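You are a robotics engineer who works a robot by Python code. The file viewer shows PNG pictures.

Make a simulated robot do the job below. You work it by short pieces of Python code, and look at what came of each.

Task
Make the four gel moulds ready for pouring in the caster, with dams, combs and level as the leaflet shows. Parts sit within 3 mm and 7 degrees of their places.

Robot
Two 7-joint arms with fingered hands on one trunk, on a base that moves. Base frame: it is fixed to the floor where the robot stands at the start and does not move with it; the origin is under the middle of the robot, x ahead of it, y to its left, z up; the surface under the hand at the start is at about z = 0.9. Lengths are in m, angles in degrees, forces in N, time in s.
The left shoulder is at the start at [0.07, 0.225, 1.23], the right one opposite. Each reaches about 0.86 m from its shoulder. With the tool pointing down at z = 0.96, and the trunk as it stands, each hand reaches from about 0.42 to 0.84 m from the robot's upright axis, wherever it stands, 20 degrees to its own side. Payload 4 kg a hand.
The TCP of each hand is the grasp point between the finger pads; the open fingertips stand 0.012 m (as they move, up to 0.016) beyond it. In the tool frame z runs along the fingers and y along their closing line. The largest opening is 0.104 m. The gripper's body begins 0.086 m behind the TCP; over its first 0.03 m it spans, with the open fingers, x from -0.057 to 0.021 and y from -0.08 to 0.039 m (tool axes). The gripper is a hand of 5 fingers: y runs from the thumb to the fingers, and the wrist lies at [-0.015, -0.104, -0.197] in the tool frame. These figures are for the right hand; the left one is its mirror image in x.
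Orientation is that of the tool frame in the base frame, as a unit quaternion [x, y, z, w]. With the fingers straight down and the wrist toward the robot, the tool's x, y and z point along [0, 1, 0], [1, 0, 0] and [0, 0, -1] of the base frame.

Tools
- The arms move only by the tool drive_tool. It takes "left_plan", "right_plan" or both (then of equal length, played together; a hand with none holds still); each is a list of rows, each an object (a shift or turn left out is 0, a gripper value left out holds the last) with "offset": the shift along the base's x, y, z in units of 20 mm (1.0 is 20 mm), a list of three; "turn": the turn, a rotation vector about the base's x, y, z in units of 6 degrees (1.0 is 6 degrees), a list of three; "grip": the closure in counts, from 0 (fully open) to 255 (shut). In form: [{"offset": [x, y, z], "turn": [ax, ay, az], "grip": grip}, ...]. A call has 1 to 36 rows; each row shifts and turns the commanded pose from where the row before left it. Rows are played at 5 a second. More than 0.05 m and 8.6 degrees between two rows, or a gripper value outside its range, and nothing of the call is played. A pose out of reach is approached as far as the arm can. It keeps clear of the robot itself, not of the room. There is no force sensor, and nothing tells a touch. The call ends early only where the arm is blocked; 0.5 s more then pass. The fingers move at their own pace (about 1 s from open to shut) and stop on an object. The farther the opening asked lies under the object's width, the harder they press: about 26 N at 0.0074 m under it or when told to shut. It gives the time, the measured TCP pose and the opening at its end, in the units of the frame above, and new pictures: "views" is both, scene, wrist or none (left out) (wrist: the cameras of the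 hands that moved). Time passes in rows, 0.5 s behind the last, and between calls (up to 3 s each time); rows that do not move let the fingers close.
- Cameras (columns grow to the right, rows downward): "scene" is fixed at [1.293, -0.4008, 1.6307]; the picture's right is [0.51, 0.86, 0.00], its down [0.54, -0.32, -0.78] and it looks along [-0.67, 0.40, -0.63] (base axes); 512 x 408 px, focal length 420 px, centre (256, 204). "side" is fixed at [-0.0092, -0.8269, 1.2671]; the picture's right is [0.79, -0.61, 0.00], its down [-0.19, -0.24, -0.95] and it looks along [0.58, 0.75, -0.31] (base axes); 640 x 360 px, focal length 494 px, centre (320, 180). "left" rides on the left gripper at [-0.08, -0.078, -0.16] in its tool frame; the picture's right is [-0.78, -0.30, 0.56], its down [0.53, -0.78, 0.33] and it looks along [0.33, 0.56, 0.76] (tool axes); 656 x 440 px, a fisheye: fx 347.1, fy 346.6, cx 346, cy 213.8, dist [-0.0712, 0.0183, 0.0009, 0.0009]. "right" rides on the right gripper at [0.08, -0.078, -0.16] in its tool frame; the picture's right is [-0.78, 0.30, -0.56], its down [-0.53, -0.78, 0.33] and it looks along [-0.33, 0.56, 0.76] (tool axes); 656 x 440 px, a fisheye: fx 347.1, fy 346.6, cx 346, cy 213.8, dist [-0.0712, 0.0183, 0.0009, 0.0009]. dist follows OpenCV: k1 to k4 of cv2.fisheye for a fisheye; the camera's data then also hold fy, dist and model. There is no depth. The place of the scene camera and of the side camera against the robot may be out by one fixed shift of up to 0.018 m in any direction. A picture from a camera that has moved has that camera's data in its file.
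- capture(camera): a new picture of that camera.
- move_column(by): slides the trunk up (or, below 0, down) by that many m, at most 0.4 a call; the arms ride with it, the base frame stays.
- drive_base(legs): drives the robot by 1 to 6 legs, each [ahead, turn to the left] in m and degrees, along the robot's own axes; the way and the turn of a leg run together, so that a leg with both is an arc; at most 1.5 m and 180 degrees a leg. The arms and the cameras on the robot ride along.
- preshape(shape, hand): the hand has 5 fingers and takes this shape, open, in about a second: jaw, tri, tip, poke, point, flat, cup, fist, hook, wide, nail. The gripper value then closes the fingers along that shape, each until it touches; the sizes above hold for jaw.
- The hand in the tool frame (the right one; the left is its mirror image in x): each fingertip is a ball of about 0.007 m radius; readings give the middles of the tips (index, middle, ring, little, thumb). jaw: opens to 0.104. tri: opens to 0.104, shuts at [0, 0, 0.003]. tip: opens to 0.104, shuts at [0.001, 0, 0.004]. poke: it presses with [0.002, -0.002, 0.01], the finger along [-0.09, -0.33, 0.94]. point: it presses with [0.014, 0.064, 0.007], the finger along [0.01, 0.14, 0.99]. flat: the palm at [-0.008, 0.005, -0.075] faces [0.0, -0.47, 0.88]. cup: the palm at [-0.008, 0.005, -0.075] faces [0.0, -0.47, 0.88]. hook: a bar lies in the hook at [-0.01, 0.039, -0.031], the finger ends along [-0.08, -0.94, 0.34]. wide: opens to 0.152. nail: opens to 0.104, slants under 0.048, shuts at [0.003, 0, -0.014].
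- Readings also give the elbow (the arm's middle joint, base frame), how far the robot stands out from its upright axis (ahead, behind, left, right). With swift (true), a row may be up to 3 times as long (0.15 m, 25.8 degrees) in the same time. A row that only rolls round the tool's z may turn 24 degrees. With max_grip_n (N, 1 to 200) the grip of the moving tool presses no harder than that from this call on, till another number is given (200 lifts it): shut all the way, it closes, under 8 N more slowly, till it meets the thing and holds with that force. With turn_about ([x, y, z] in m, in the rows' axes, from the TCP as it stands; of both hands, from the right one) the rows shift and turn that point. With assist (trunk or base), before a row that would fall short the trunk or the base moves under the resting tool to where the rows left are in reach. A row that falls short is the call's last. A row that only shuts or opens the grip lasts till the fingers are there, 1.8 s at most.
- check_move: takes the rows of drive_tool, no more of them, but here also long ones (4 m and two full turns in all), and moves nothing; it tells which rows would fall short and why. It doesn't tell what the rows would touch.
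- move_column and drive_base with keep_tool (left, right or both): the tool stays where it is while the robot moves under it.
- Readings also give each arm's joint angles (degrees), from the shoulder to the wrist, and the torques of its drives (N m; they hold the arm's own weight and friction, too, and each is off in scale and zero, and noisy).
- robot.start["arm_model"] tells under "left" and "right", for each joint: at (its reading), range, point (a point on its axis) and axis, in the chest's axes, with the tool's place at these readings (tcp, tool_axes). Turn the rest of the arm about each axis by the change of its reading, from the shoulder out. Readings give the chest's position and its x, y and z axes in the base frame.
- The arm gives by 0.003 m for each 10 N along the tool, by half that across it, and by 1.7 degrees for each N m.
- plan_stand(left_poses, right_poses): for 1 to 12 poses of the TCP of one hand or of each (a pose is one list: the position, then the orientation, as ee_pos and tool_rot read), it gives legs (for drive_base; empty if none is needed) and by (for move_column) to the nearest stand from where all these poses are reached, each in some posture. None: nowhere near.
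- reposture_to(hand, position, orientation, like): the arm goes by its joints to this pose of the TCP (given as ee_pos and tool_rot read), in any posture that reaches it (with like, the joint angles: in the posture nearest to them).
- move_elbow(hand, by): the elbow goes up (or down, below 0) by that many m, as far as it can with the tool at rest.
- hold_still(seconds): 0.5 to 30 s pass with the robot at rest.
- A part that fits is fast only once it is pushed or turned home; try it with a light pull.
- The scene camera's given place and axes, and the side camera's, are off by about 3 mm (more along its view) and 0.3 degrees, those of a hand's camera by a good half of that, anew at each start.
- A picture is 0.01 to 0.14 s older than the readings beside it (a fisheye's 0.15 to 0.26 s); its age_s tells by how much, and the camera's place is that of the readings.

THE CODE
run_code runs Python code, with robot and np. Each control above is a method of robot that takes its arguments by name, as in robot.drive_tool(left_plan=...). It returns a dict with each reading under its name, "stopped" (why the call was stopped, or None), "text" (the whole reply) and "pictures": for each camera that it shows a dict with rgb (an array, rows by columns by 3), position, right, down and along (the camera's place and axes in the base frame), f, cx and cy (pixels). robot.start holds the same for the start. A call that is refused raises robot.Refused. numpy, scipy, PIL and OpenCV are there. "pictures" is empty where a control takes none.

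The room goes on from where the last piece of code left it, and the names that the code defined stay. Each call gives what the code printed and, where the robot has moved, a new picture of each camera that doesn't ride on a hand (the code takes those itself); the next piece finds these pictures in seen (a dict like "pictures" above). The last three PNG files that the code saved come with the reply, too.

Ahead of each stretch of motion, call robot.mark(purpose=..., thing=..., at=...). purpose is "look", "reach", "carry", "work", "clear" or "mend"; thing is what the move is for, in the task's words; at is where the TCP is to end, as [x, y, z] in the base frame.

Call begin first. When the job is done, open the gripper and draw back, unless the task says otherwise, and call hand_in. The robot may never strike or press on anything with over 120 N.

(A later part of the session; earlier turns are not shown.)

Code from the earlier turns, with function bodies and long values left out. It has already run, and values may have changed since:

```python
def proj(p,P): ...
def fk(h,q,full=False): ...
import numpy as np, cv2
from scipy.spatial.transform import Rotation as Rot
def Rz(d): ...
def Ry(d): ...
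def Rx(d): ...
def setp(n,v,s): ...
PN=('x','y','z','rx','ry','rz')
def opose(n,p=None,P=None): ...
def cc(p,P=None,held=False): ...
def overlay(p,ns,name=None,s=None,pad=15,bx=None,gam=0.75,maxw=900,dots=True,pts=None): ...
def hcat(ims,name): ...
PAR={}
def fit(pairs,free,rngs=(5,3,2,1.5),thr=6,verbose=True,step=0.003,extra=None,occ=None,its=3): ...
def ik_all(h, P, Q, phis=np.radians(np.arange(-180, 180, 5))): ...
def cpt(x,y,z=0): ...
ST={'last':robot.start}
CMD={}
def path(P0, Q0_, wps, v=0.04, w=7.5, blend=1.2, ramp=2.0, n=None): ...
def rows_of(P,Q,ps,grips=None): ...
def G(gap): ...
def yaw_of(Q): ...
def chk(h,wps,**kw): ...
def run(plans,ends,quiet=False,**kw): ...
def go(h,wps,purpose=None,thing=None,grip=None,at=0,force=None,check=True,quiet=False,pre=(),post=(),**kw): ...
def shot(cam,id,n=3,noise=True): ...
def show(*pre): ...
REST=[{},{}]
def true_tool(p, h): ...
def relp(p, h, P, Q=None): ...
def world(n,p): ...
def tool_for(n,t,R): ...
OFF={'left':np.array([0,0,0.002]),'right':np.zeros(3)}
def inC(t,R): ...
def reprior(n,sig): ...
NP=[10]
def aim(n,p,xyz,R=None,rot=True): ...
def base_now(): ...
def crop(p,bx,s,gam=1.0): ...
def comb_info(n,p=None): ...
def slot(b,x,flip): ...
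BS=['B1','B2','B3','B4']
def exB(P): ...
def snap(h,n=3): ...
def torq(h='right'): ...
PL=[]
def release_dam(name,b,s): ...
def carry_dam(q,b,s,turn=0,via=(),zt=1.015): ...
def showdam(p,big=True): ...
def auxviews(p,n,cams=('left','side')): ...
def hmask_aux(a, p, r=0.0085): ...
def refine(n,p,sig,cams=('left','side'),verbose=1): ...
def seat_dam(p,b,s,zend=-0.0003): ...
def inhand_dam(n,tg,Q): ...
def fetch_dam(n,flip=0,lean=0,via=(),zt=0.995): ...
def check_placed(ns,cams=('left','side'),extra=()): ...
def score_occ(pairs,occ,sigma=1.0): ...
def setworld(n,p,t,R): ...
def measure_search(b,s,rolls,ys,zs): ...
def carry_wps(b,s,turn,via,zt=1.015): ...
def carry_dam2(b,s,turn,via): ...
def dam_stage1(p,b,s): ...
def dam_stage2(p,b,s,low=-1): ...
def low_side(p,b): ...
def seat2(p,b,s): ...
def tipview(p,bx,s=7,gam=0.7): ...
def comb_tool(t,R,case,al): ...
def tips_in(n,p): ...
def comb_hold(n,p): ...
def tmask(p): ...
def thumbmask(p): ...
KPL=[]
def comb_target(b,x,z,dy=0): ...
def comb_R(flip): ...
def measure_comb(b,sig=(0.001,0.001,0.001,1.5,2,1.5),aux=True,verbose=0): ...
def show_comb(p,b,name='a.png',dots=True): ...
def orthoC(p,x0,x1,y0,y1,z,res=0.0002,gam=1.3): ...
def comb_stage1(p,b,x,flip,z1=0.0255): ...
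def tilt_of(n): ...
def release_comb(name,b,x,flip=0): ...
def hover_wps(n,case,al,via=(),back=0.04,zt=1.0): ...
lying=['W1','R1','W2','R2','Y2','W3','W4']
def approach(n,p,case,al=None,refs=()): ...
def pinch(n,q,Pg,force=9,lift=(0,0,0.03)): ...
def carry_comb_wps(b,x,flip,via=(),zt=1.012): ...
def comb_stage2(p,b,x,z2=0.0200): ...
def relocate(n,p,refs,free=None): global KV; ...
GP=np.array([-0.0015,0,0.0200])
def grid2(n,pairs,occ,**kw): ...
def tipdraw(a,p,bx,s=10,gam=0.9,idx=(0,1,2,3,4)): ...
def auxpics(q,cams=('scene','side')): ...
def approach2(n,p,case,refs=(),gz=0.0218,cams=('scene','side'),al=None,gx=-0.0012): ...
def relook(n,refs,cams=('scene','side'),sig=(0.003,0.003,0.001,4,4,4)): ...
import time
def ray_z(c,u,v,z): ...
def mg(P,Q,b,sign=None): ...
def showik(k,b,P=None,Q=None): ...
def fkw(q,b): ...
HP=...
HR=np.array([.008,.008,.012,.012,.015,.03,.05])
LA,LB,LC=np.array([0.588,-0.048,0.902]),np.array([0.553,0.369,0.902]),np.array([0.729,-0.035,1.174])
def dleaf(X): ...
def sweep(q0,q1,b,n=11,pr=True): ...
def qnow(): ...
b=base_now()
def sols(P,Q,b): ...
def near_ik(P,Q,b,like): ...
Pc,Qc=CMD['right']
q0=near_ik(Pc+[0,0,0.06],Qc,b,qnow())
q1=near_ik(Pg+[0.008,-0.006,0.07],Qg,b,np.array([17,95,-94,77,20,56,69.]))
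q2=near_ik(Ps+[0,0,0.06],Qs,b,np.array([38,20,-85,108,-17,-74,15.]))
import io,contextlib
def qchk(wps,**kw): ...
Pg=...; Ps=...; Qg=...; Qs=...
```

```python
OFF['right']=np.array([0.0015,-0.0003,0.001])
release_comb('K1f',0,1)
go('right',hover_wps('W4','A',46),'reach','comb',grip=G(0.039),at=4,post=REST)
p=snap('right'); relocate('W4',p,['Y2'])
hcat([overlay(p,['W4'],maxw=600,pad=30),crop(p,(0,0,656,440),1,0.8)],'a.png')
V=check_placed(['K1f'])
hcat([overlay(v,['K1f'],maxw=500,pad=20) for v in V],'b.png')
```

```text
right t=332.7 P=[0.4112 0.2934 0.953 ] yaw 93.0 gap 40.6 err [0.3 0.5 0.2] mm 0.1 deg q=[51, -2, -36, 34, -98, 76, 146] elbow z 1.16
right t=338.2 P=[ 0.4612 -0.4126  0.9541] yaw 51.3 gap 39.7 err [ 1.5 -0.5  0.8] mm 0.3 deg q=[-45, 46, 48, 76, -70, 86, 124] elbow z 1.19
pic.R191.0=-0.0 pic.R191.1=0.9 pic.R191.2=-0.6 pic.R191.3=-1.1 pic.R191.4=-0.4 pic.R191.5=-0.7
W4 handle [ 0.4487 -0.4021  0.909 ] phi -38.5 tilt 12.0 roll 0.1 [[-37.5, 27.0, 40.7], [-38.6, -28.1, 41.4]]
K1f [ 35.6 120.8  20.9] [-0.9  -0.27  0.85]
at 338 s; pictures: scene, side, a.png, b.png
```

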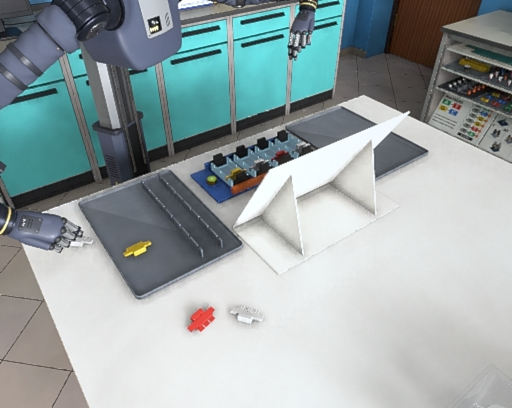

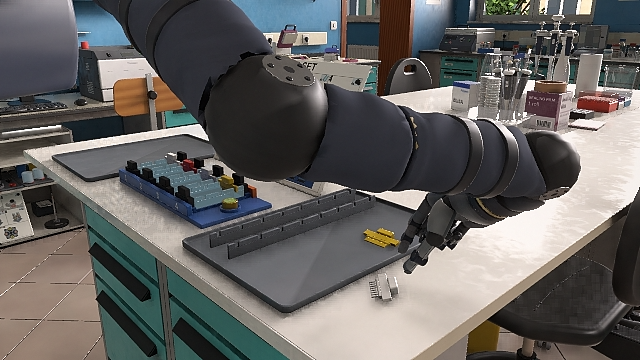

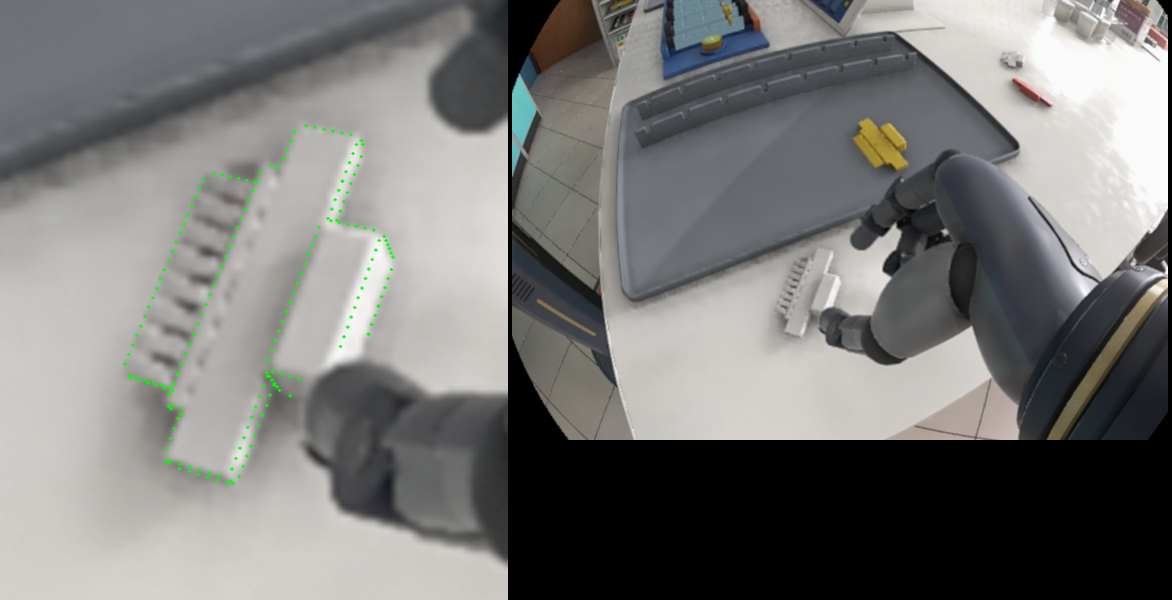

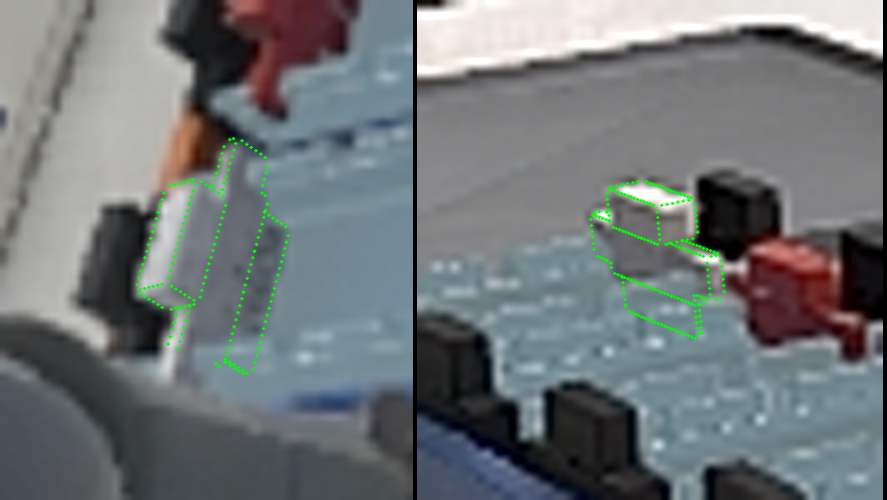

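```python
def approach3(n,p,case,refs=(),gz=0.0228,cams=('scene','side'),al=None,gx=-0.0015,gy=0.0):
    t,R=opose(n); Qn=true_tool(p,'right')[1]
    if al is None: z=R.T@Qn[:,2]; al=np.degrees(np.arctan2(z[0],-z[2]))
    Pg,Qg=comb_tool(t,R,case,al); print('alpha',round(al,1))
    Pa=Pg+R@[gx-GP[0],gy,gz-GP[2]]
    a0=relp(p,'right',Pa+R@[-0.002,0,0.007],Qg); a1=relp(p,'right',Pa,Qg)
    Pc,Qc=CMD['right']; ps=list(path(Pc,Qc,[a0],v=0.012)[0])+[((a0[0]+a1[0])/2+R@[0.001,0,0],a1[1]),a1]
    robot.mark(purpose='reach',thing='comb',at=[round(float(x),4) for x in a1[0]])
    run({'right':rows_of(Pc,Qc,ps)+REST},{'right':a1})
    q=snap('right'); q['held']=thumbmask(q)
    fit([(q['held'],n)]+[(q,r) for r in refs],['pic.%s.'%q['id']],rngs=(4,3,2,1.5),verbose=0,step=0.002,thr=4); show('pic.'+q['id']); print(tips_in(n,q))
    A=auxpics(q,cams); q['aux']=A
    ims=[overlay(q['held'],[n],bx=(250,200,410,370),maxw=480)]
    for a in A:
        u=proj(cc(a),opose(n)[0]+R@[0,0,0.012])[0]; r_=24 if a['cam']=='scene' else 28
        bx=np.array([u[0]-r_,u[1]-r_,u[0]+r_,u[1]+r_]).astype(int); ims.append(tipdraw(a,q,bx,10 if a['cam']=='scene' else 8.5,idx=(0,4)))
    hcat(ims,'a.png'); return q,Pg,Qg
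q,Pg,Qg=approach3('W4',p,'A',refs=['Y2'],gy=0.0006)
```

```text
alpha 45.9
right t=340.3 P=[ 0.4523 -0.4049  0.914 ] yaw 51.7 gap 39.7 err [-0.1  0.3  0.6] mm 0.4 deg q=[-41, 44, 43, 72, -72, 84, 119] elbow z 1.17
pic.R194.0=-1.3 pic.R194.1=0.1 pic.R194.2=-0.5 pic.R194.3=-0.2 pic.R194.4=-1.5 pic.R194.5=-0.3
[[-0.9, 27.3, 21.3], [-1.5, -27.8, 22.5]]
at 340 s; pictures: scene, side, a.png
```

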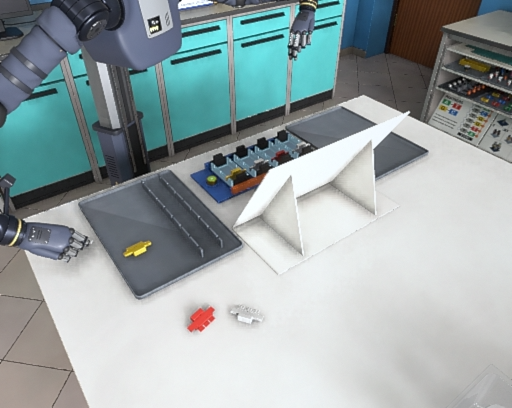

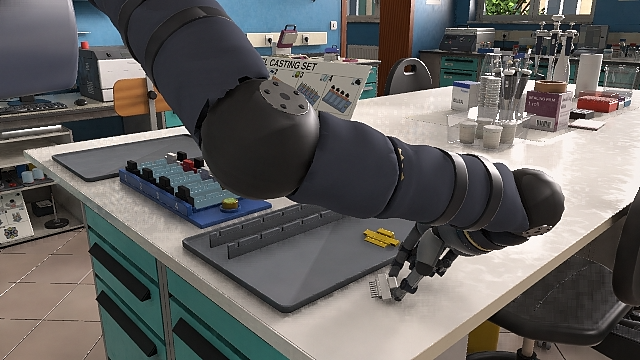

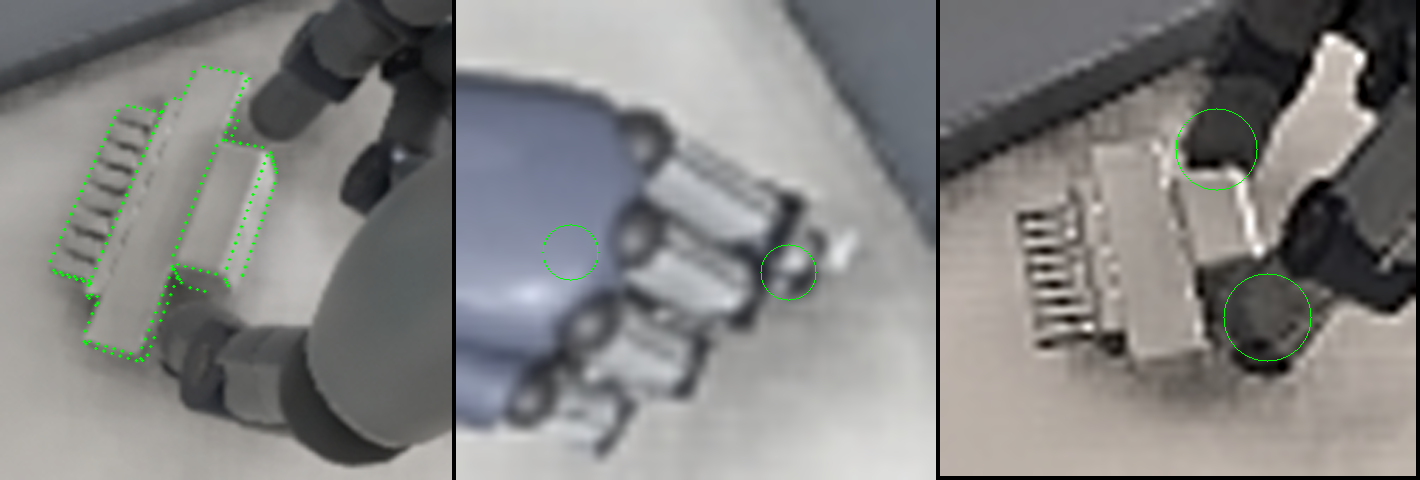

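```python
Pg=true_tool(q,'right')[0]
p=pinch('W4',q,Pg)
NP[0]+=1; d_=shot('side','A%d'%NP[0],2); d_['tool']['right']=true_tool(p,'right')
hcat([overlay(p['held'],['KH'],maxw=500,pad=15),overlay(d_,['KH'],maxw=500,pad=14)],'a.png')
```

```text
right t=341.6 P=[ 0.4525 -0.405   0.9141] yaw 51.7 gap 26.9 err [0.1 0.2 0.7] mm 0.4 deg q=[-41, 44, 43, 72, -72, 84, 119] elbow z 1.17
[[0.0004, 0.0183, 0.0041], [0.0001, -0.0216, 0.0032]]
right t=343.2 P=[ 0.4534 -0.4049  0.9434] yaw 51.8 gap 26.6 err [ 1.   0.3 -0. ] mm 0.4 deg q=[-45, 45, 47, 77, -71, 85, 123] elbow z 1.18
R197/KH n142 m0.36
KH.x=14.1(0.5) KH.y=-0.4(0.5) KH.z=20.9(1.1) KH.rx=0.6(0.4) KH.ry=-3.4(0.9) KH.rz=0.9(0.9)
[[-1.0, 19.0, 21.4], [-1.9, -20.8, 22.8]] KH handle [ 0.4501 -0.4008  0.9376] phi -39.2 tilt 15.3 roll 1.3
at 343 s; pictures: scene, side, a.png
```

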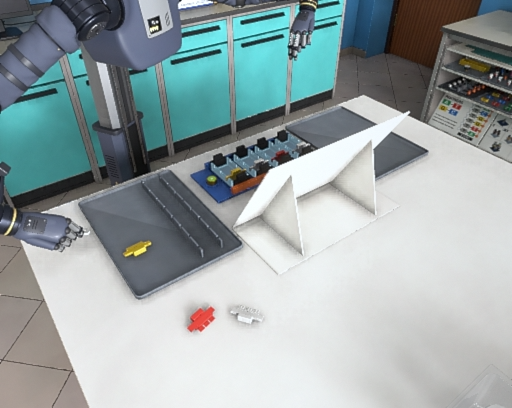

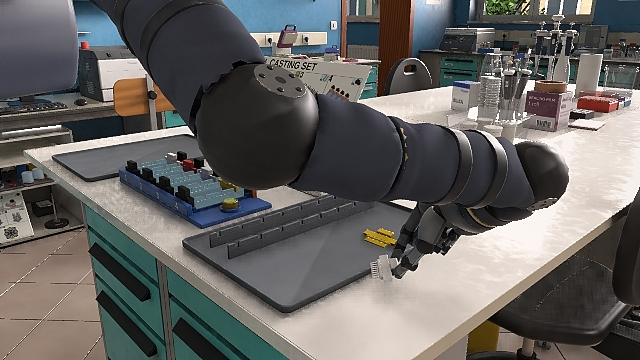

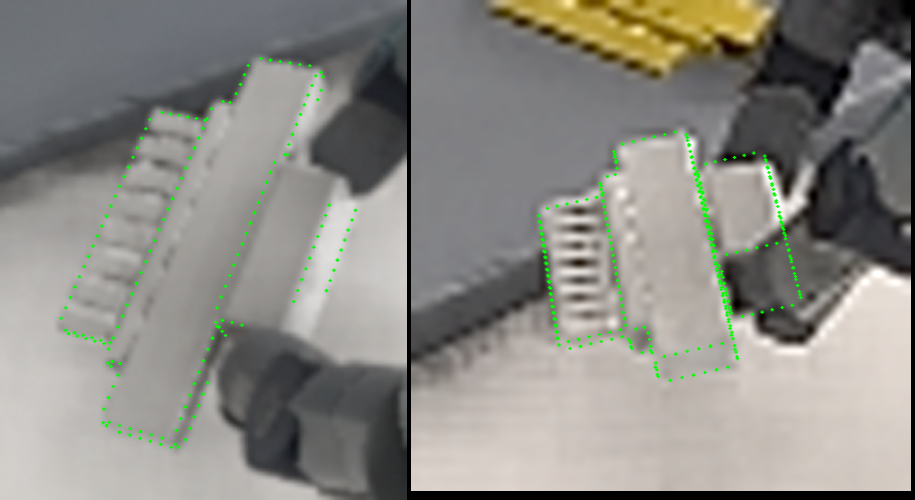

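```python
lying.remove('W4')
for i in range(6): setp('pic.%s.%d'%(d_['id'],i),0,0.0003 if i<3 else 0.0005)
dm=hmask_aux(d_,p); reprior('KH',(0.001,0.001,0.001,2,3,2))
fit([(p['held'],'KH'),(dm,'KH')],['KH.'],rngs=(2,1.5,1.2),step=0.002,thr=4); print(tips_in('KH',p),comb_info('KH',p))
OFF['right']=np.array([0.001,0,0.001])
for zt in (1.012,1.03,1.05):
    wps=carry_comb_wps(1,0,0,zt=zt)
    print(zt,qchk(wps,blend=1.0))
    print('     probe',[qchk(wps+[(wps[-1][0],Rr_@wps[-1][1])],blend=1.0)[:12] for Rr_ in (Rz(20),Rz(-20),Ry(12),Ry(-12))])
```

```text
R197/KH n129 m0.36 A199/KH n221 m0.28
KH.x=14.2(0.2) KH.y=-0.6(0.3) KH.z=20.5(0.4) KH.rx=0.6(0.3) KH.ry=-3.9(0.8) KH.rz=0.9(0.6)
[[-0.5, 19.3, 21.2], [-1.4, -20.6, 22.6]] KH handle [ 0.45   -0.401   0.9382] phi -39.2 tilt 15.8 roll 1.3
[0.379 0.209 0.971] 94 [ 0.67  0.04 -0.74]
1.012 right hand would fall short: row 14, 15, 16, 17, 18, 19, 21 (row 14: joint 5 at its end (1 is at the shoulder); short by 0.009 m and 1.0 degrees; another posture of the a
     probe ['right hand w', 'right hand w', 'right hand w', 'right hand w']
[0.379 0.209 0.971] 94 [ 0.67  0.04 -0.74]
1.03 right hand would fall short: row 15, 16, 17, 18, 19, 21 (row 15: joint 5, 7 at its end (1 is at the shoulder); short by 0.04 m and 5.0 degrees; another posture of the arm
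     probe ['right hand w', 'right hand w', 'right hand w', 'right hand w']
[0.379 0.209 0.971] 94 [ 0.67  0.04 -0.74]
1.05 right hand would fall short: row 12, 13, 14, 15, 16, 22, 24 (row 12: joint 4 at its end (1 is at the shoulder); short by 0.035 m and 5.0 degrees; another posture of the a
     probe ['right hand w', 'right hand w', 'right hand w', 'right hand w']
at 343 s; pictures: scene, side
```

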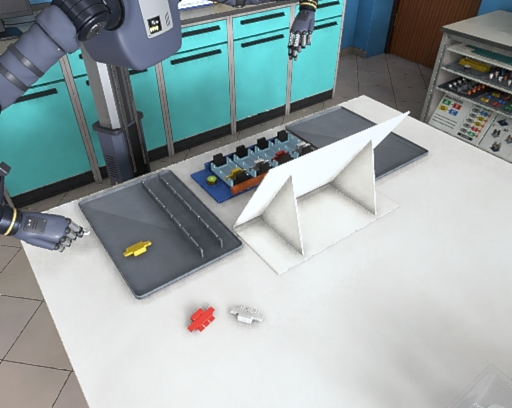

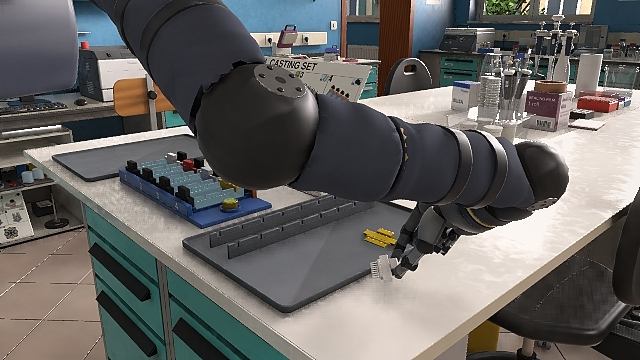

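```python
b=base_now(); Pc,Qc=CMD['right']
Ph,Qh=tool_for('KH',cpt(*comb_target(1,0,0.036)),comb_R(0))
q0=near_ik(Pc+[0,0,0.09],Qc,b,qnow()); print(q0.round())
for like in ([31,19,-72,110,-10,-70,5],[55,20,-100,110,-30,-80,35]):
    q2=near_ik(np.array([Ph[0],Ph[1],1.04]),Qh,b,np.array(like,float)); print(q2.round())
    _=sweep(q0,q2,b)
```

```text
[-50.  44.  61.  89. -70.  92. 135.]
[ 37.  17. -68. 119.  -2. -84.  -0.]
0.0 [ 0.452 -0.405  1.034] z-axis [-0.41  0.33 -0.85] leaf 0.349 low 1.021 elbow [ 0.17 -0.51  1.2 ]
0.1 [ 0.507 -0.315  1.008] z-axis [-0.15  0.5  -0.86] leaf 0.260 low 0.985 elbow [ 0.18 -0.49  1.16]
0.2 [ 0.556 -0.224  1.006] z-axis [ 0.11  0.63 -0.77] leaf 0.164 low 0.976 elbow [ 0.19 -0.47  1.13]
0.3 [ 0.594 -0.137  1.019] z-axis [ 0.32  0.7  -0.64] leaf 0.080 low 0.985 elbow [ 0.21 -0.43  1.1 ]
0.4 [ 0.619 -0.057  1.036] z-axis [ 0.47  0.69 -0.55] leaf 0.024 low 1.000 elbow [ 0.23 -0.4   1.08]
0.5 [0.625 0.019 1.05 ] z-axis [ 0.56  0.64 -0.53] leaf 0.018 low 1.014 elbow [ 0.26 -0.36  1.06]
0.6 [0.608 0.092 1.058] z-axis [ 0.59  0.56 -0.58] leaf 0.032 low 1.023 elbow [ 0.28 -0.33  1.06]
0.7 [0.567 0.157 1.06 ] z-axis [ 0.58  0.47 -0.67] leaf 0.063 low 1.027 elbow [ 0.31 -0.29  1.05]
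0.8 [0.506 0.204 1.056] z-axis [ 0.55  0.35 -0.76] leaf 0.111 low 1.027 elbow [ 0.33 -0.25  1.06]
0.9 [0.438 0.223 1.049] z-axis [ 0.57  0.19 -0.8 ] leaf 0.167 low 1.027 elbow [ 0.36 -0.21  1.08]
1.0 [0.38  0.209 1.04 ] z-axis [ 0.67  0.04 -0.74] leaf 0.216 low 1.028 elbow [ 0.38 -0.17  1.1 ]
[ 58.  21. -89. 119.   7. -83.  22.]
0.0 [ 0.452 -0.405  1.034] z-axis [-0.41  0.33 -0.85] leaf 0.349 low 1.021 elbow [ 0.17 -0.51  1.2 ]
0.1 [ 0.509 -0.298  1.012] z-axis [-0.18  0.53 -0.83] leaf 0.245 low 0.989 elbow [ 0.19 -0.49  1.16]
0.2 [ 0.557 -0.188  1.02 ] z-axis [ 0.03  0.7  -0.71] leaf 0.136 low 0.990 elbow [ 0.21 -0.46  1.12]
0.3 [ 0.591 -0.084  1.046] z-axis [ 0.19  0.8  -0.57] leaf 0.059 low 1.012 elbow [ 0.24 -0.42  1.1 ]
0.4 [0.606 0.012 1.078] z-axis [ 0.3   0.83 -0.46] leaf 0.035 low 1.026 elbow [ 0.27 -0.38  1.08]
0.5 [0.598 0.101 1.105] z-axis [ 0.36  0.82 -0.44] leaf 0.051 low 1.048 elbow [ 0.3  -0.34  1.07]
0.6 [0.565 0.18  1.12 ] z-axis [ 0.37  0.78 -0.5 ] leaf 0.084 low 1.078 elbow [ 0.34 -0.3   1.07]
0.7 [0.511 0.24  1.119] z-axis [ 0.36  0.69 -0.63] leaf 0.130 low 1.085 elbow [ 0.37 -0.26  1.09]
0.8 [0.448 0.269 1.1  ] z-axis [ 0.38  0.53 -0.76] leaf 0.179 low 1.069 elbow [ 0.4  -0.22  1.11]
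0.9 [0.398 0.258 1.069] z-axis [ 0.48  0.3  -0.83] leaf 0.209 low 1.045 elbow [ 0.43 -0.18  1.14]
1.0 [0.38  0.209 1.04 ] z-axis [ 0.67  0.04 -0.74] leaf 0.216 low 1.028 elbow [ 0.45 -0.15  1.18]
at 343 s; pictures: none, as the robot has not moved
```

```python
from scipy.optimize import minimize
RG=np.array(robot.start['arm_model']['right']['range'])
def jpath(q0,q1,b,xmax=0.53,zmin=1.005,n=21,wl=1.0):
    S=np.linspace(0,1,n); Bs=np.array([np.sin(np.pi*S),np.sin(2*np.pi*S)]).T
    def qs(v): return q0+(q1-q0)*S[:,None]+Bs@v.reshape(2,7)
    def cost(v):
        Qs_=qs(v); c=wl*(np.diff(Qs_,axis=0)**2).sum()*n/1e4; Ps=[]
        for q in Qs_:
            P,Q,pts=fkw(q,b); Ps.append(P)
            c+=3e3*max(0,P[0]-xmax)**2+3e3*max(0,zmin-P[2])**2+1e3*max(0,P[2]-1.1)**2+3e3*max(0,0.33-pts[5][0]+0.1*(pts[5][1]>-0.1))**2*0
        c+=(np.maximum(0,RG[:,0]+15-Qs_)**2+np.maximum(0,Qs_-RG[:,1]+15)**2).sum()*0.01
        c+=8*(np.diff(Ps,axis=0)**2).sum()*n
        return c
    r=minimize(cost,np.zeros(14),method='BFGS',options={'maxiter':60}); return qs(r.x)
q0=near_ik(Pc+[0,0,0.06],Qc,b,qnow())
q2=near_ik(np.array([Ph[0],Ph[1],1.015]),Qh,b,np.array([31,19,-72,110,-10,-70,5.]))
t0=time.time(); QS=jpath(q0,q2,b); print(time.time()-t0)
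for q_ in QS[::2]:
    P,Q,pts=fkw(q_,b); print(q_.round().astype(int),P.round(3),Q[:,2].round(2),'wrist',pts[5].round(2),'elb',pts[3].round(2),'leaf %.3f'%dleaf(P+Q[:,2]*0.03))
```

```text
8.5832040309906
[-51  45  56  86 -68  88 130] [ 0.452 -0.405  1.004] [-0.41  0.33 -0.85] wrist [ 0.48 -0.56  1.16] elb [ 0.17 -0.51  1.2 ] leaf 0.385
[-50  47  47  93 -58  76 118] [ 0.475 -0.323  1.004] [-0.27  0.42 -0.86] wrist [ 0.49 -0.5   1.14] elb [ 0.19 -0.51  1.2 ] leaf 0.299
[-48  48  37  99 -49  63 107] [ 0.484 -0.24   1.006] [-0.14  0.54 -0.83] wrist [ 0.49 -0.44  1.12] elb [ 0.2  -0.51  1.2 ] leaf 0.221
[-44  49  25 105 -42  48  94] [ 0.485 -0.161  1.007] [-0.01  0.64 -0.77] wrist [ 0.47 -0.37  1.09] elb [ 0.21 -0.5   1.18] leaf 0.160
[-38  48  11 112 -36  31  81] [ 0.482 -0.087  1.006] [ 0.14  0.69 -0.71] wrist [ 0.44 -0.3   1.07] elb [ 0.21 -0.49  1.16] leaf 0.130
[-29  45  -3 117 -33  13  68] [ 0.477 -0.019  1.005] [ 0.29  0.67 -0.68] wrist [ 0.41 -0.22  1.06] elb [ 0.23 -0.47  1.14] leaf 0.125
[-18  42 -18 121 -30  -6  54] [0.47  0.042 1.005] [ 0.41  0.6  -0.69] wrist [ 0.38 -0.15  1.07] elb [ 0.24 -0.43  1.1 ] leaf 0.124
[ -6  37 -32 122 -26 -26  40] [0.456 0.098 1.005] [ 0.48  0.49 -0.73] wrist [ 0.35 -0.08  1.08] elb [ 0.27 -0.38  1.08] leaf 0.130
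[  7  31 -46 122 -20 -44  27] [0.433 0.149 1.005] [ 0.51  0.35 -0.78] wrist [ 0.32 -0.01  1.11] elb [ 0.3  -0.32  1.06] leaf 0.145
[ 21  25 -58 119 -13 -63  14] [0.404 0.188 1.006] [ 0.56  0.2  -0.8 ] wrist [0.3  0.05 1.14] elb [ 0.34 -0.25  1.07] leaf 0.167
[ 35  18 -69 116  -4 -80   1] [0.38  0.209 1.015] [ 0.67  0.04 -0.74] wrist [0.27 0.1  1.17] elb [ 0.38 -0.18  1.09] leaf 0.189
at 343 s; pictures: none, as the robot has not moved
```

```python
def jwps(QS,b,Pend,Qend,dz=0.008,every=2):
    ps=[fkw(q_,b)[:2] for q_ in QS]
    w=[(P+[0,0,dz],Rot.from_matrix(Q).as_matrix()) for P,Q in ps[::every]]
    w[-1]=(np.array([Pend[0],Pend[1],w[-1][0][2]-dz]),Qend)
    return w+[(Pend,Qend,2.5)]
Ph_=Ph-OFF['right']
wps=jwps(QS,b,Ph_,Qh)
print([round(float(((w_[0]+HP@w_[1].T)[:,2]-HR).min()),3) for w_ in wps])
for kw in (dict(blend=1.0),dict(blend=0.6),dict(blend=0.6,v=0.03,w=6)):
    print(len(path(Pc,Qc,wps,**kw)[0]),qchk(wps,**kw))
    print('     probe',[qchk(wps+[(wps[-1][0],Rr_@wps[-1][1])],**kw)[:12] for Rr_ in (Rz(20),Rz(-20),Ry(12),Ry(-12))])
```

```text
[0.999, 0.992, 0.988, 0.985, 0.981, 0.98, 0.98, 0.982, 0.985, 0.993, 1.003, 0.958]
26 right hand would fall short: row 18, 19, 20, 21, 22, 23 (row 18: the arm would meet the robot's body; short by 0.025 m and 7.0 degrees; another posture of the arm reaches
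     probe ['right hand w', 'right hand w', 'right hand w', 'right hand w']
26 right hand would fall short: row 18, 19, 20, 21, 22, 23 (row 18: the arm would meet the robot's body; short by 0.024 m and 7.0 degrees; another posture of the arm reaches
     probe ['right hand w', 'right hand w', 'right hand w', 'right hand w']
34 right hand would fall short: row 23, 24, 25, 26, 27, 28, 29, 30 (row 23: the arm would meet the robot's body; short by 0.014 m and 3.0 degrees; another posture of the arm
     probe ['right hand w', 'right hand w', 'right hand w', 'right hand w']
at 343 s; pictures: scene, side
```

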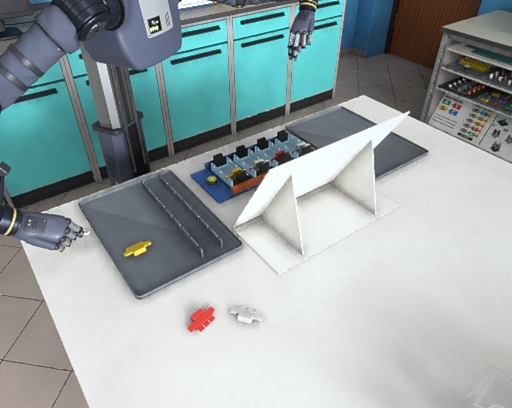

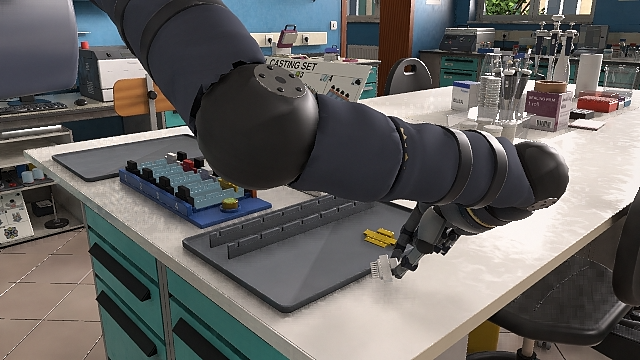

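```python
def bumped(wps,rv,dp=(0,0,0)):
    n=len(wps)-1; out=[]
    for i,w_ in enumerate(wps):
        s=np.sin(np.pi*min(i/(n-1),1)) if i<n else 0
        out.append((w_[0]+s*np.array(dp),Rot.from_rotvec(np.radians(np.array(rv)*s)).as_matrix()@w_[1])+tuple(w_[2:]))
    return out
def code_of(t):
    if t.startswith('every'): return ' OK '
    import re
    m=re.search(r'\(row (\d+): (.*?);',t); return ('%2s%s'%(m.group(1),'bd' if 'body' in m.group(2) else 'j'+m.group(2)[6])) if m else ' ?? '
print('      ',[ '%4d'%a for a in (-24,-16,-8,0,8,16,24)])
for rz_ in (-24,-16,-8,0,8,16,24):
    print('rz %3d'%rz_,[code_of(qchk(bumped(wps,(rx_*0.9,-rx_*0.42,rz_)),blend=1.0)) for rx_ in (-24,-16,-8,0,8,16,24)])
```

```text
[' -24', ' -16', '  -8', '   0', '   8', '  16', '  24']
rz -24 ['13bd', '14bd', '15bd', '14bd', ' OK ', ' OK ', '17bd']
rz -16 ['15bd', '15bd', '15bd', '16bd', ' OK ', ' OK ', ' OK ']
rz  -8 ['16bd', '16bd', '16bd', '17bd', '17bd', ' OK ', ' OK ']
rz   0 ['16j5', '17bd', '17bd', '18bd', '18bd', ' OK ', ' OK ']
rz   8 ['17j5', '17bd', '18bd', '18bd', '19bd', '21bd', ' OK ']
rz  16 ['18j5', '18j5', '19bd', '20bd', '21bd', '22bd', ' OK ']
rz  24 ['18j5', '18j5', '19j5', '20j5', '21j5', '22bd', '24bd']
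at 343 s; pictures: scene, side
```

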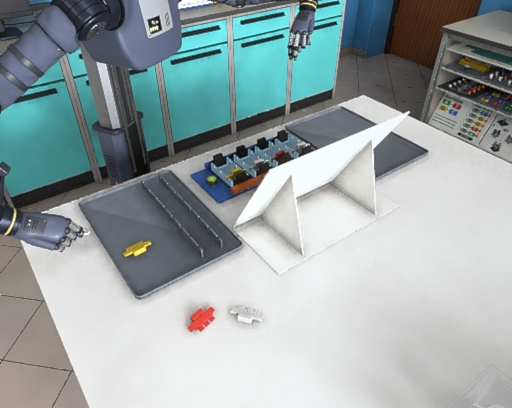

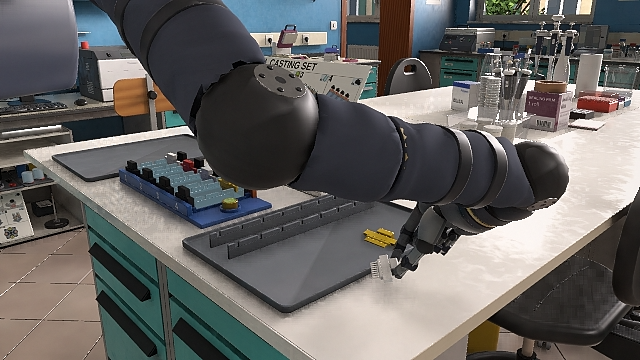

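```python
def lowz(w): return min(float(((w_[0]+HP@w_[1].T)[:,2]-HR).min()) for w_ in w[1:-1])
def leafd(w): return min(min(dleaf(x)-r for x,r in zip(w_[0]+HP@w_[1].T,HR)) for w_ in w)
for dz_ in (0.04,0.07):
    print('dz',dz_,[ '%4d'%a for a in (8,16,24,32,40)])
    for rz_ in (-32,-24,-16,-8,0,8):
        row=[]
        for rx_ in (8,16,24,32,40):
            w=bumped(wps,(rx_*0.9,-rx_*0.42,rz_),(0,0,dz_)); row.append(code_of(qchk(w,blend=1.0))+' %.3f'%lowz(w))
        print('rz %3d'%rz_,row,'leaf %.3f'%leafd(w))
```

```text
dz 0.04 ['   8', '  16', '  24', '  32', '  40']
rz -32 ['14bd 1.003', '15bd 1.002', '15bd 0.972', '15bd 0.942', '16bd 0.914'] leaf 0.144
rz -24 ['15bd 1.003', ' OK  1.001', ' OK  0.970', '17bd 0.941', '17bd 0.912'] leaf 0.143
rz -16 ['16bd 1.003', ' OK  1.000', ' OK  0.970', ' OK  0.940', ' OK  0.911'] leaf 0.142
rz  -8 ['17bd 1.003', ' OK  1.000', ' OK  0.969', ' OK  0.939', ' OK  0.910'] leaf 0.142
rz   0 ['18bd 1.003', '20bd 1.001', ' OK  0.970', ' OK  0.940', ' OK  0.911'] leaf 0.141
rz   8 ['19bd 1.003', '21bd 1.001', ' OK  0.971', ' OK  0.941', ' OK  0.913'] leaf 0.140
dz 0.07 ['   8', '  16', '  24', '  32', '  40']
rz -32 ['14bd 1.003', ' OK  1.003', '15bd 1.002', '15bd 0.972', '16bd 0.944'] leaf 0.157
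rz -24 ['15bd 1.003', ' OK  1.003', ' OK  1.000', '17bd 0.971', '17bd 0.942'] leaf 0.157
rz -16 ['16bd 1.003', ' OK  1.003', ' OK  1.000', ' OK  0.970', ' OK  0.941'] leaf 0.156
rz  -8 ['18bd 1.003', '18bd 1.003', ' OK  0.999', ' OK  0.969', ' OK  0.940'] leaf 0.156
rz   0 ['18bd 1.003', '20bd 1.003', ' OK  1.000', ' OK  0.970', ' OK  0.941'] leaf 0.155
rz   8 ['20bd 1.003', '21bd 1.003', '22bd 1.001', ' OK  0.971', ' OK  0.943'] leaf 0.154
at 343 s; pictures: scene, side
```

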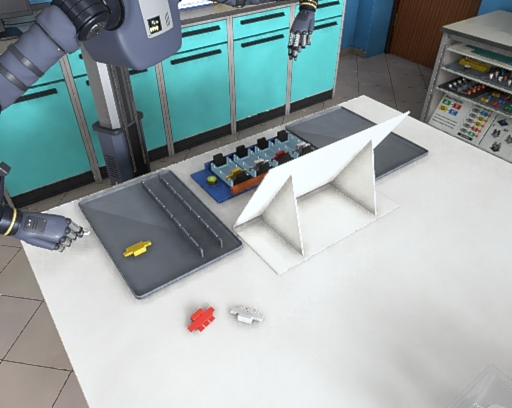

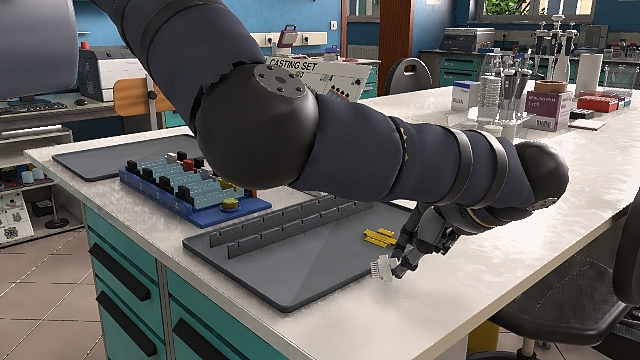

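```python
w=bumped(wps,(23*0.9,-23*0.42,-13),(0,0,0.07))
pr=[qchk(w+[(w[-1][0],Rr_@w[-1][1])],blend=1.0)[:12] for Rr_ in (Rz(20),Rz(-20),Ry(12),Ry(-12))]; print(pr,lowz(w))
if all(x.startswith('every') for x in pr):
    go('right',w,'carry','comb',post=REST,blend=1.0)
    p=measure_comb(1,sig=(0.0007,0.0007,0.0007,1.5,2,1.5)); show_comb(p,1)
    print(np.array(comb_target(1,0,0.036))*1000)
```

```text
['every row is', 'every row is', 'every row is', 'every row is'] 1.0031236558648842
right t=349.7 P=[0.3787 0.2078 0.9706] yaw 94.1 gap 26.6 err [ 0.1 -1.2 -0. ] mm 0.4 deg q=[24, 16, -63, 112, -11, -72, -5] elbow z 1.06
R200 in C [ 1.8 39.7 35.6] [ 0.33  3.56 -0.7 ] | pic [-0.4, 2.1, 1.8, -1.7, 1.2, -1.0]
refined [ 1.8 39.7 35.6] [ 0.13  4.17 -0.95] tips [[-2.0, 19.3, 21.1], [-1.7, -19.8, 22.7]]
[-0.28241555 39.71779086 36.        ]
at 350 s; pictures: scene, side, a.png
```

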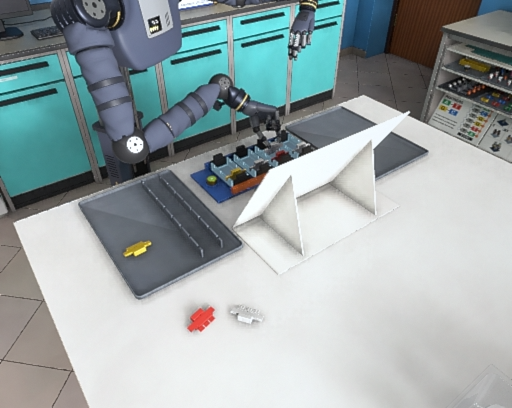

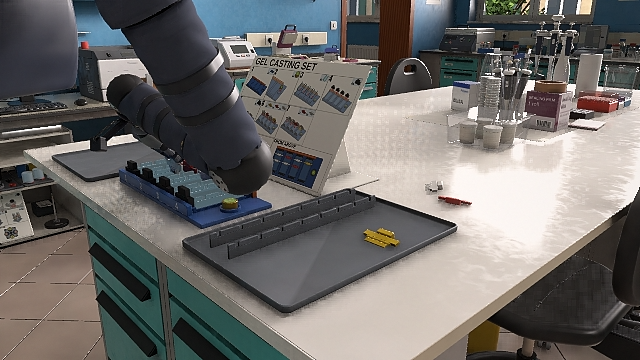

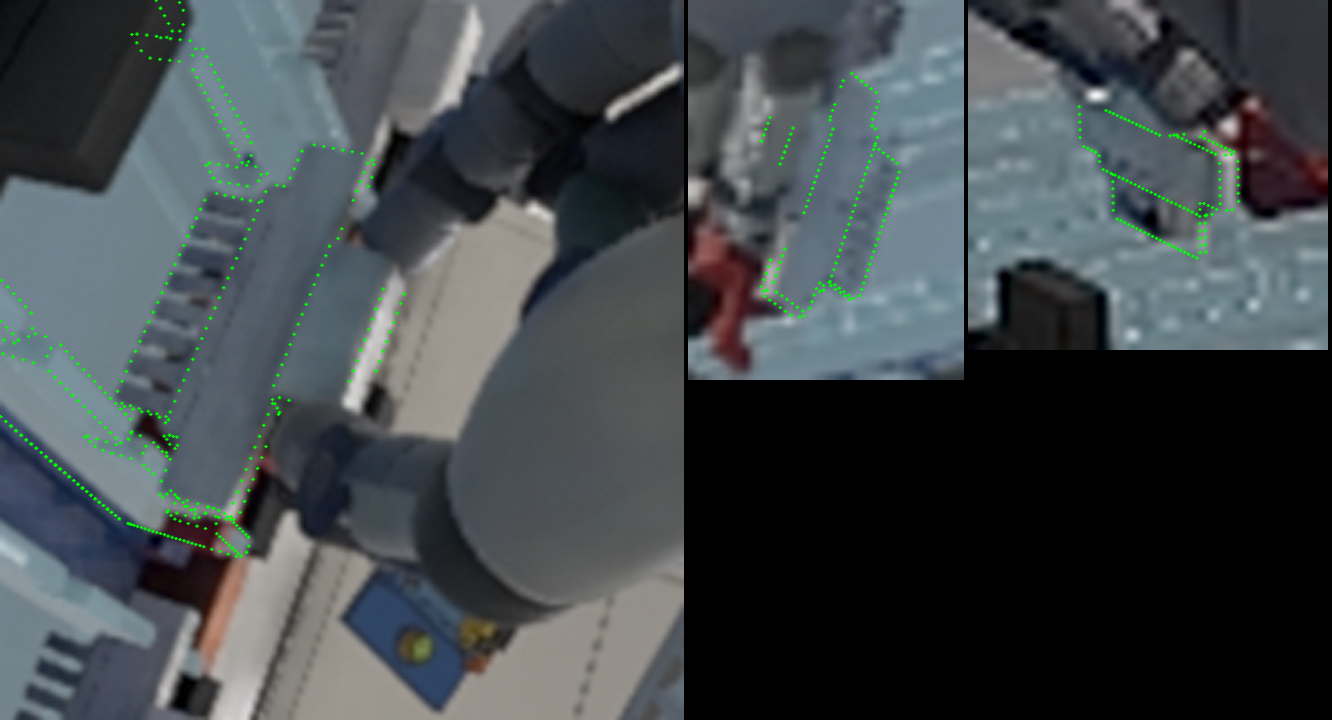

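```python
print([a['cam'] for a in p['ax']])
hcat([overlay(p,['C']+BS+PL+KPL,bx=(150,120,420,440),maxw=1000)],'a.png')
a=p['ax'][0]; u=proj(cc(a),world('KH',p)[0])[0]; bx=(int(u[0]-60),int(u[1]-55),int(u[0]+60),int(u[1]+55))
hcat([overlay(a,['KH','B2','K2f','N2'],bx=bx,maxw=800),crop(a,bx,6.67,0.7)],'b.png')
```

```text
['left', 'side']
at 350 s; pictures: a.png, b.png
```

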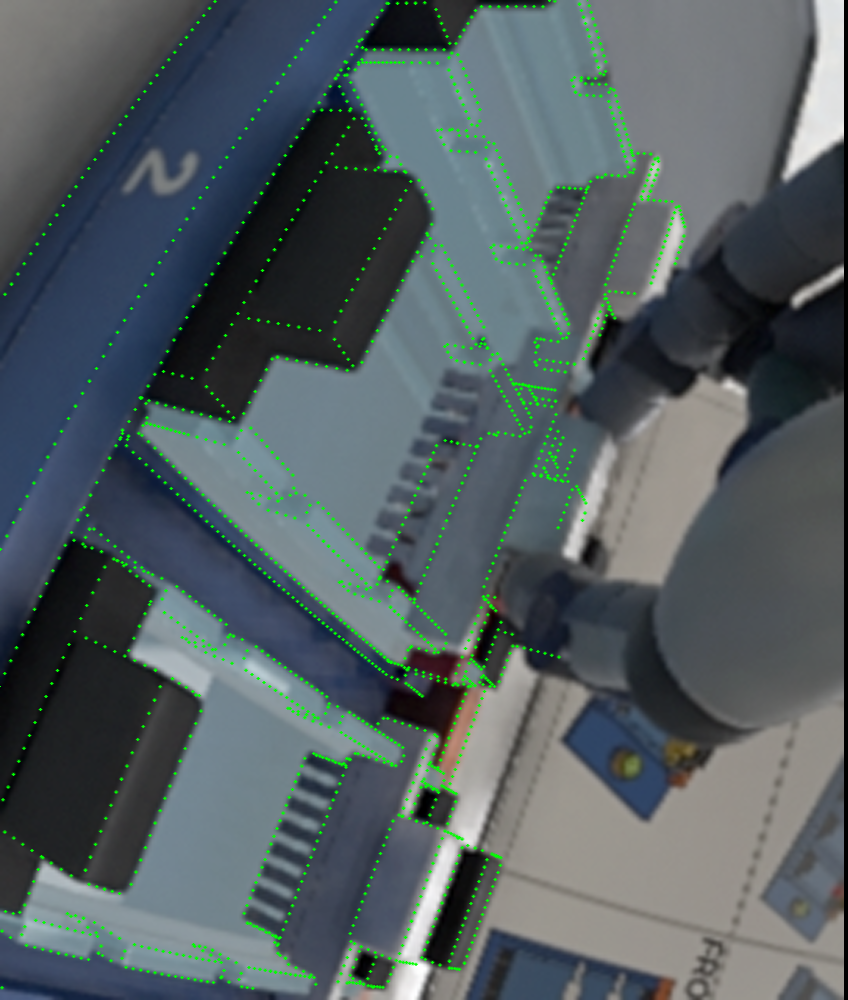

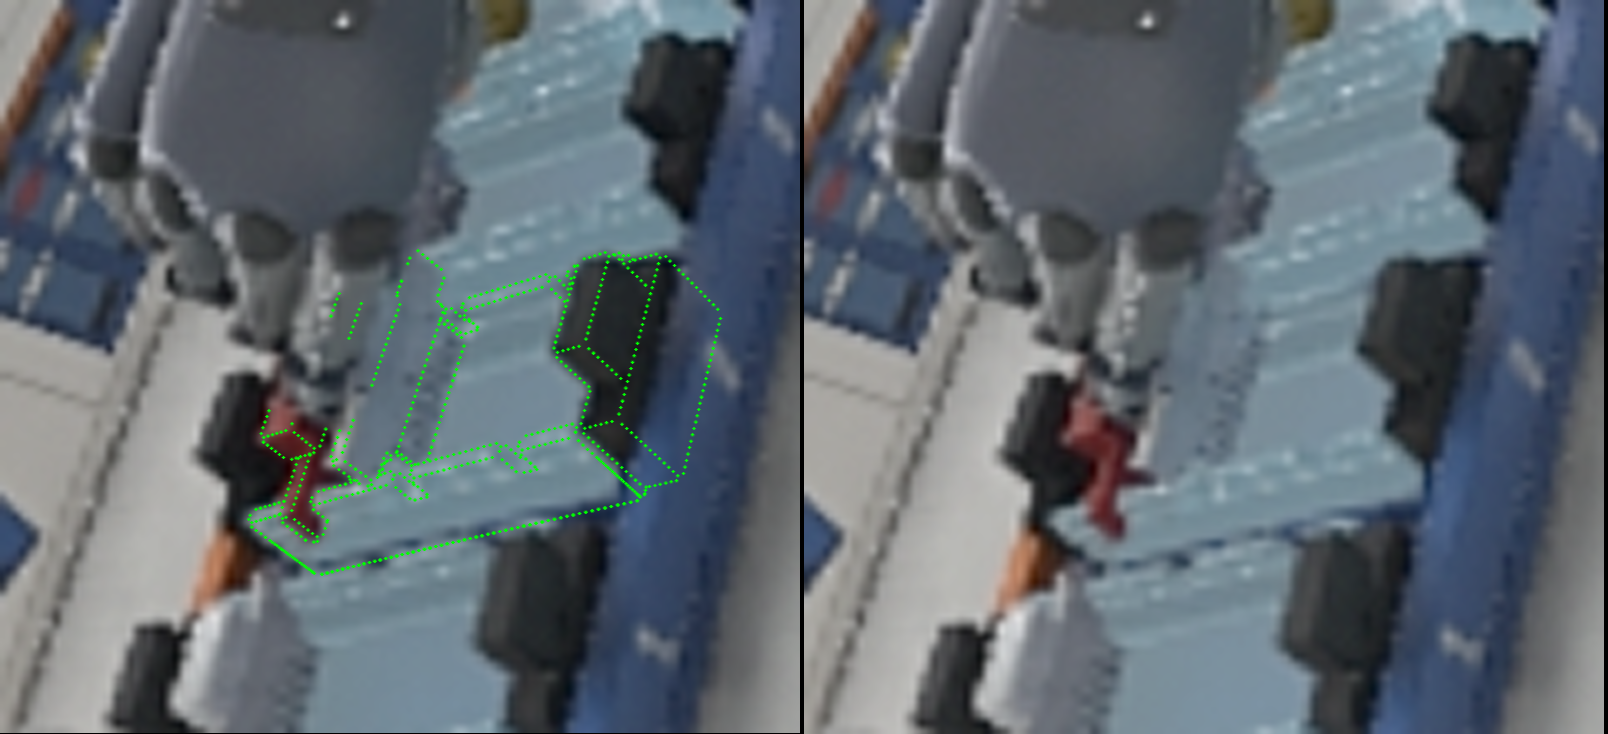

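```python
sA=auxpics(p,('scene',))[0]; fit([(sA,r) for r in ['C']+BS+PL],['pic.%s.'%sA['id']],rngs=(2,1.5),occ=['KH'],verbose=0,its=2); sAm=hmask_aux(sA,p)
keep={k:PAR['KH.'+k] for k in PN}; print(keep)
for d in (-4,4,0):
    for k in PN: PAR['KH.'+k]=keep[k]
    PAR['KH.ry']+=d; reprior('KH',(0.001,0.001,0.001,1.5,5,1.5))
    prs=[(p['held'],'KH')]+[(a_,'KH') for a_ in p['ax']]+[(sAm,'KH')]
    fit(prs,['KH.'],rngs=(2,1.5,1.2,1.2),verbose=0,step=0.002,occ=['C']+BS+PL+KPL,thr=4)
    print(d,*inC(*world('KH',p)),tips_in('KH',p))
overlay(sA,['KH'],'a.png',pad=20)
```

```text
{'x': 0.014316921097513736, 'y': -0.0007413464679367662, 'z': 0.020363928856533275, 'rx': 0.46151650821417417, 'ry': 0.14074153924579913, 'rz': 0.11251438679444559}
-4 [ 1.6 39.6 35.7] [ 0.02  4.08 -1.14] [[-1.8, 19.3, 21.0], [-1.4, -19.8, 22.5]]
4 [ 1.6 39.6 35.6] [-0.02  4.38 -1.15] [[-2.0, 19.3, 21.1], [-1.6, -19.8, 22.6]]
0 [ 1.6 39.6 35.7] [ 0.02  4.21 -1.13] [[-1.9, 19.3, 21.1], [-1.5, -19.8, 22.6]]
at 350 s; pictures: a.png
```

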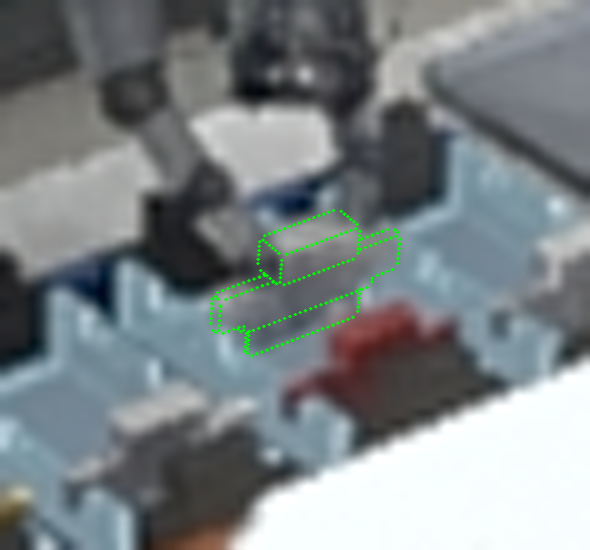

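```python
a_=aim('KH',p,comb_target(1,0,0.020),comb_R(0)); t_=qchk([a_]); print(t_,a_[1][:,2])
if t_.startswith('every'):
    p=comb_stage1(p,1,0,0); show_comb(p,1); print(ST['last']['right_elbow'])
```

```text
every row is in reach [ 0.71860086  0.05700964 -0.69308203]
right t=351.8 P=[0.374  0.2093 0.9611] yaw 95.2 gap 25.9 err [-0.9  0.5  0.9] mm 0.3 deg q=[23, 16, -66, 110, -17, -69, -4] elbow z 1.06
torques [ 8.03 -3.7   3.88  5.52 -0.93  0.71 -0.09]
R204 in C [ 0.1 39.9 26.1] [-1.1  -0.32  0.09] | pic [-0.7, 2.2, 0.5, -1.2, 0.5, -1.3]
refined [ 0.3 39.9 26. ] [-1.18 -0.28  0.41] tips [[-2.4, 18.8, 21.3], [-1.7, -20.7, 22.6]]
[0.3215, -0.2049, 1.0553]
at 352 s; pictures: scene, side, a.png
```

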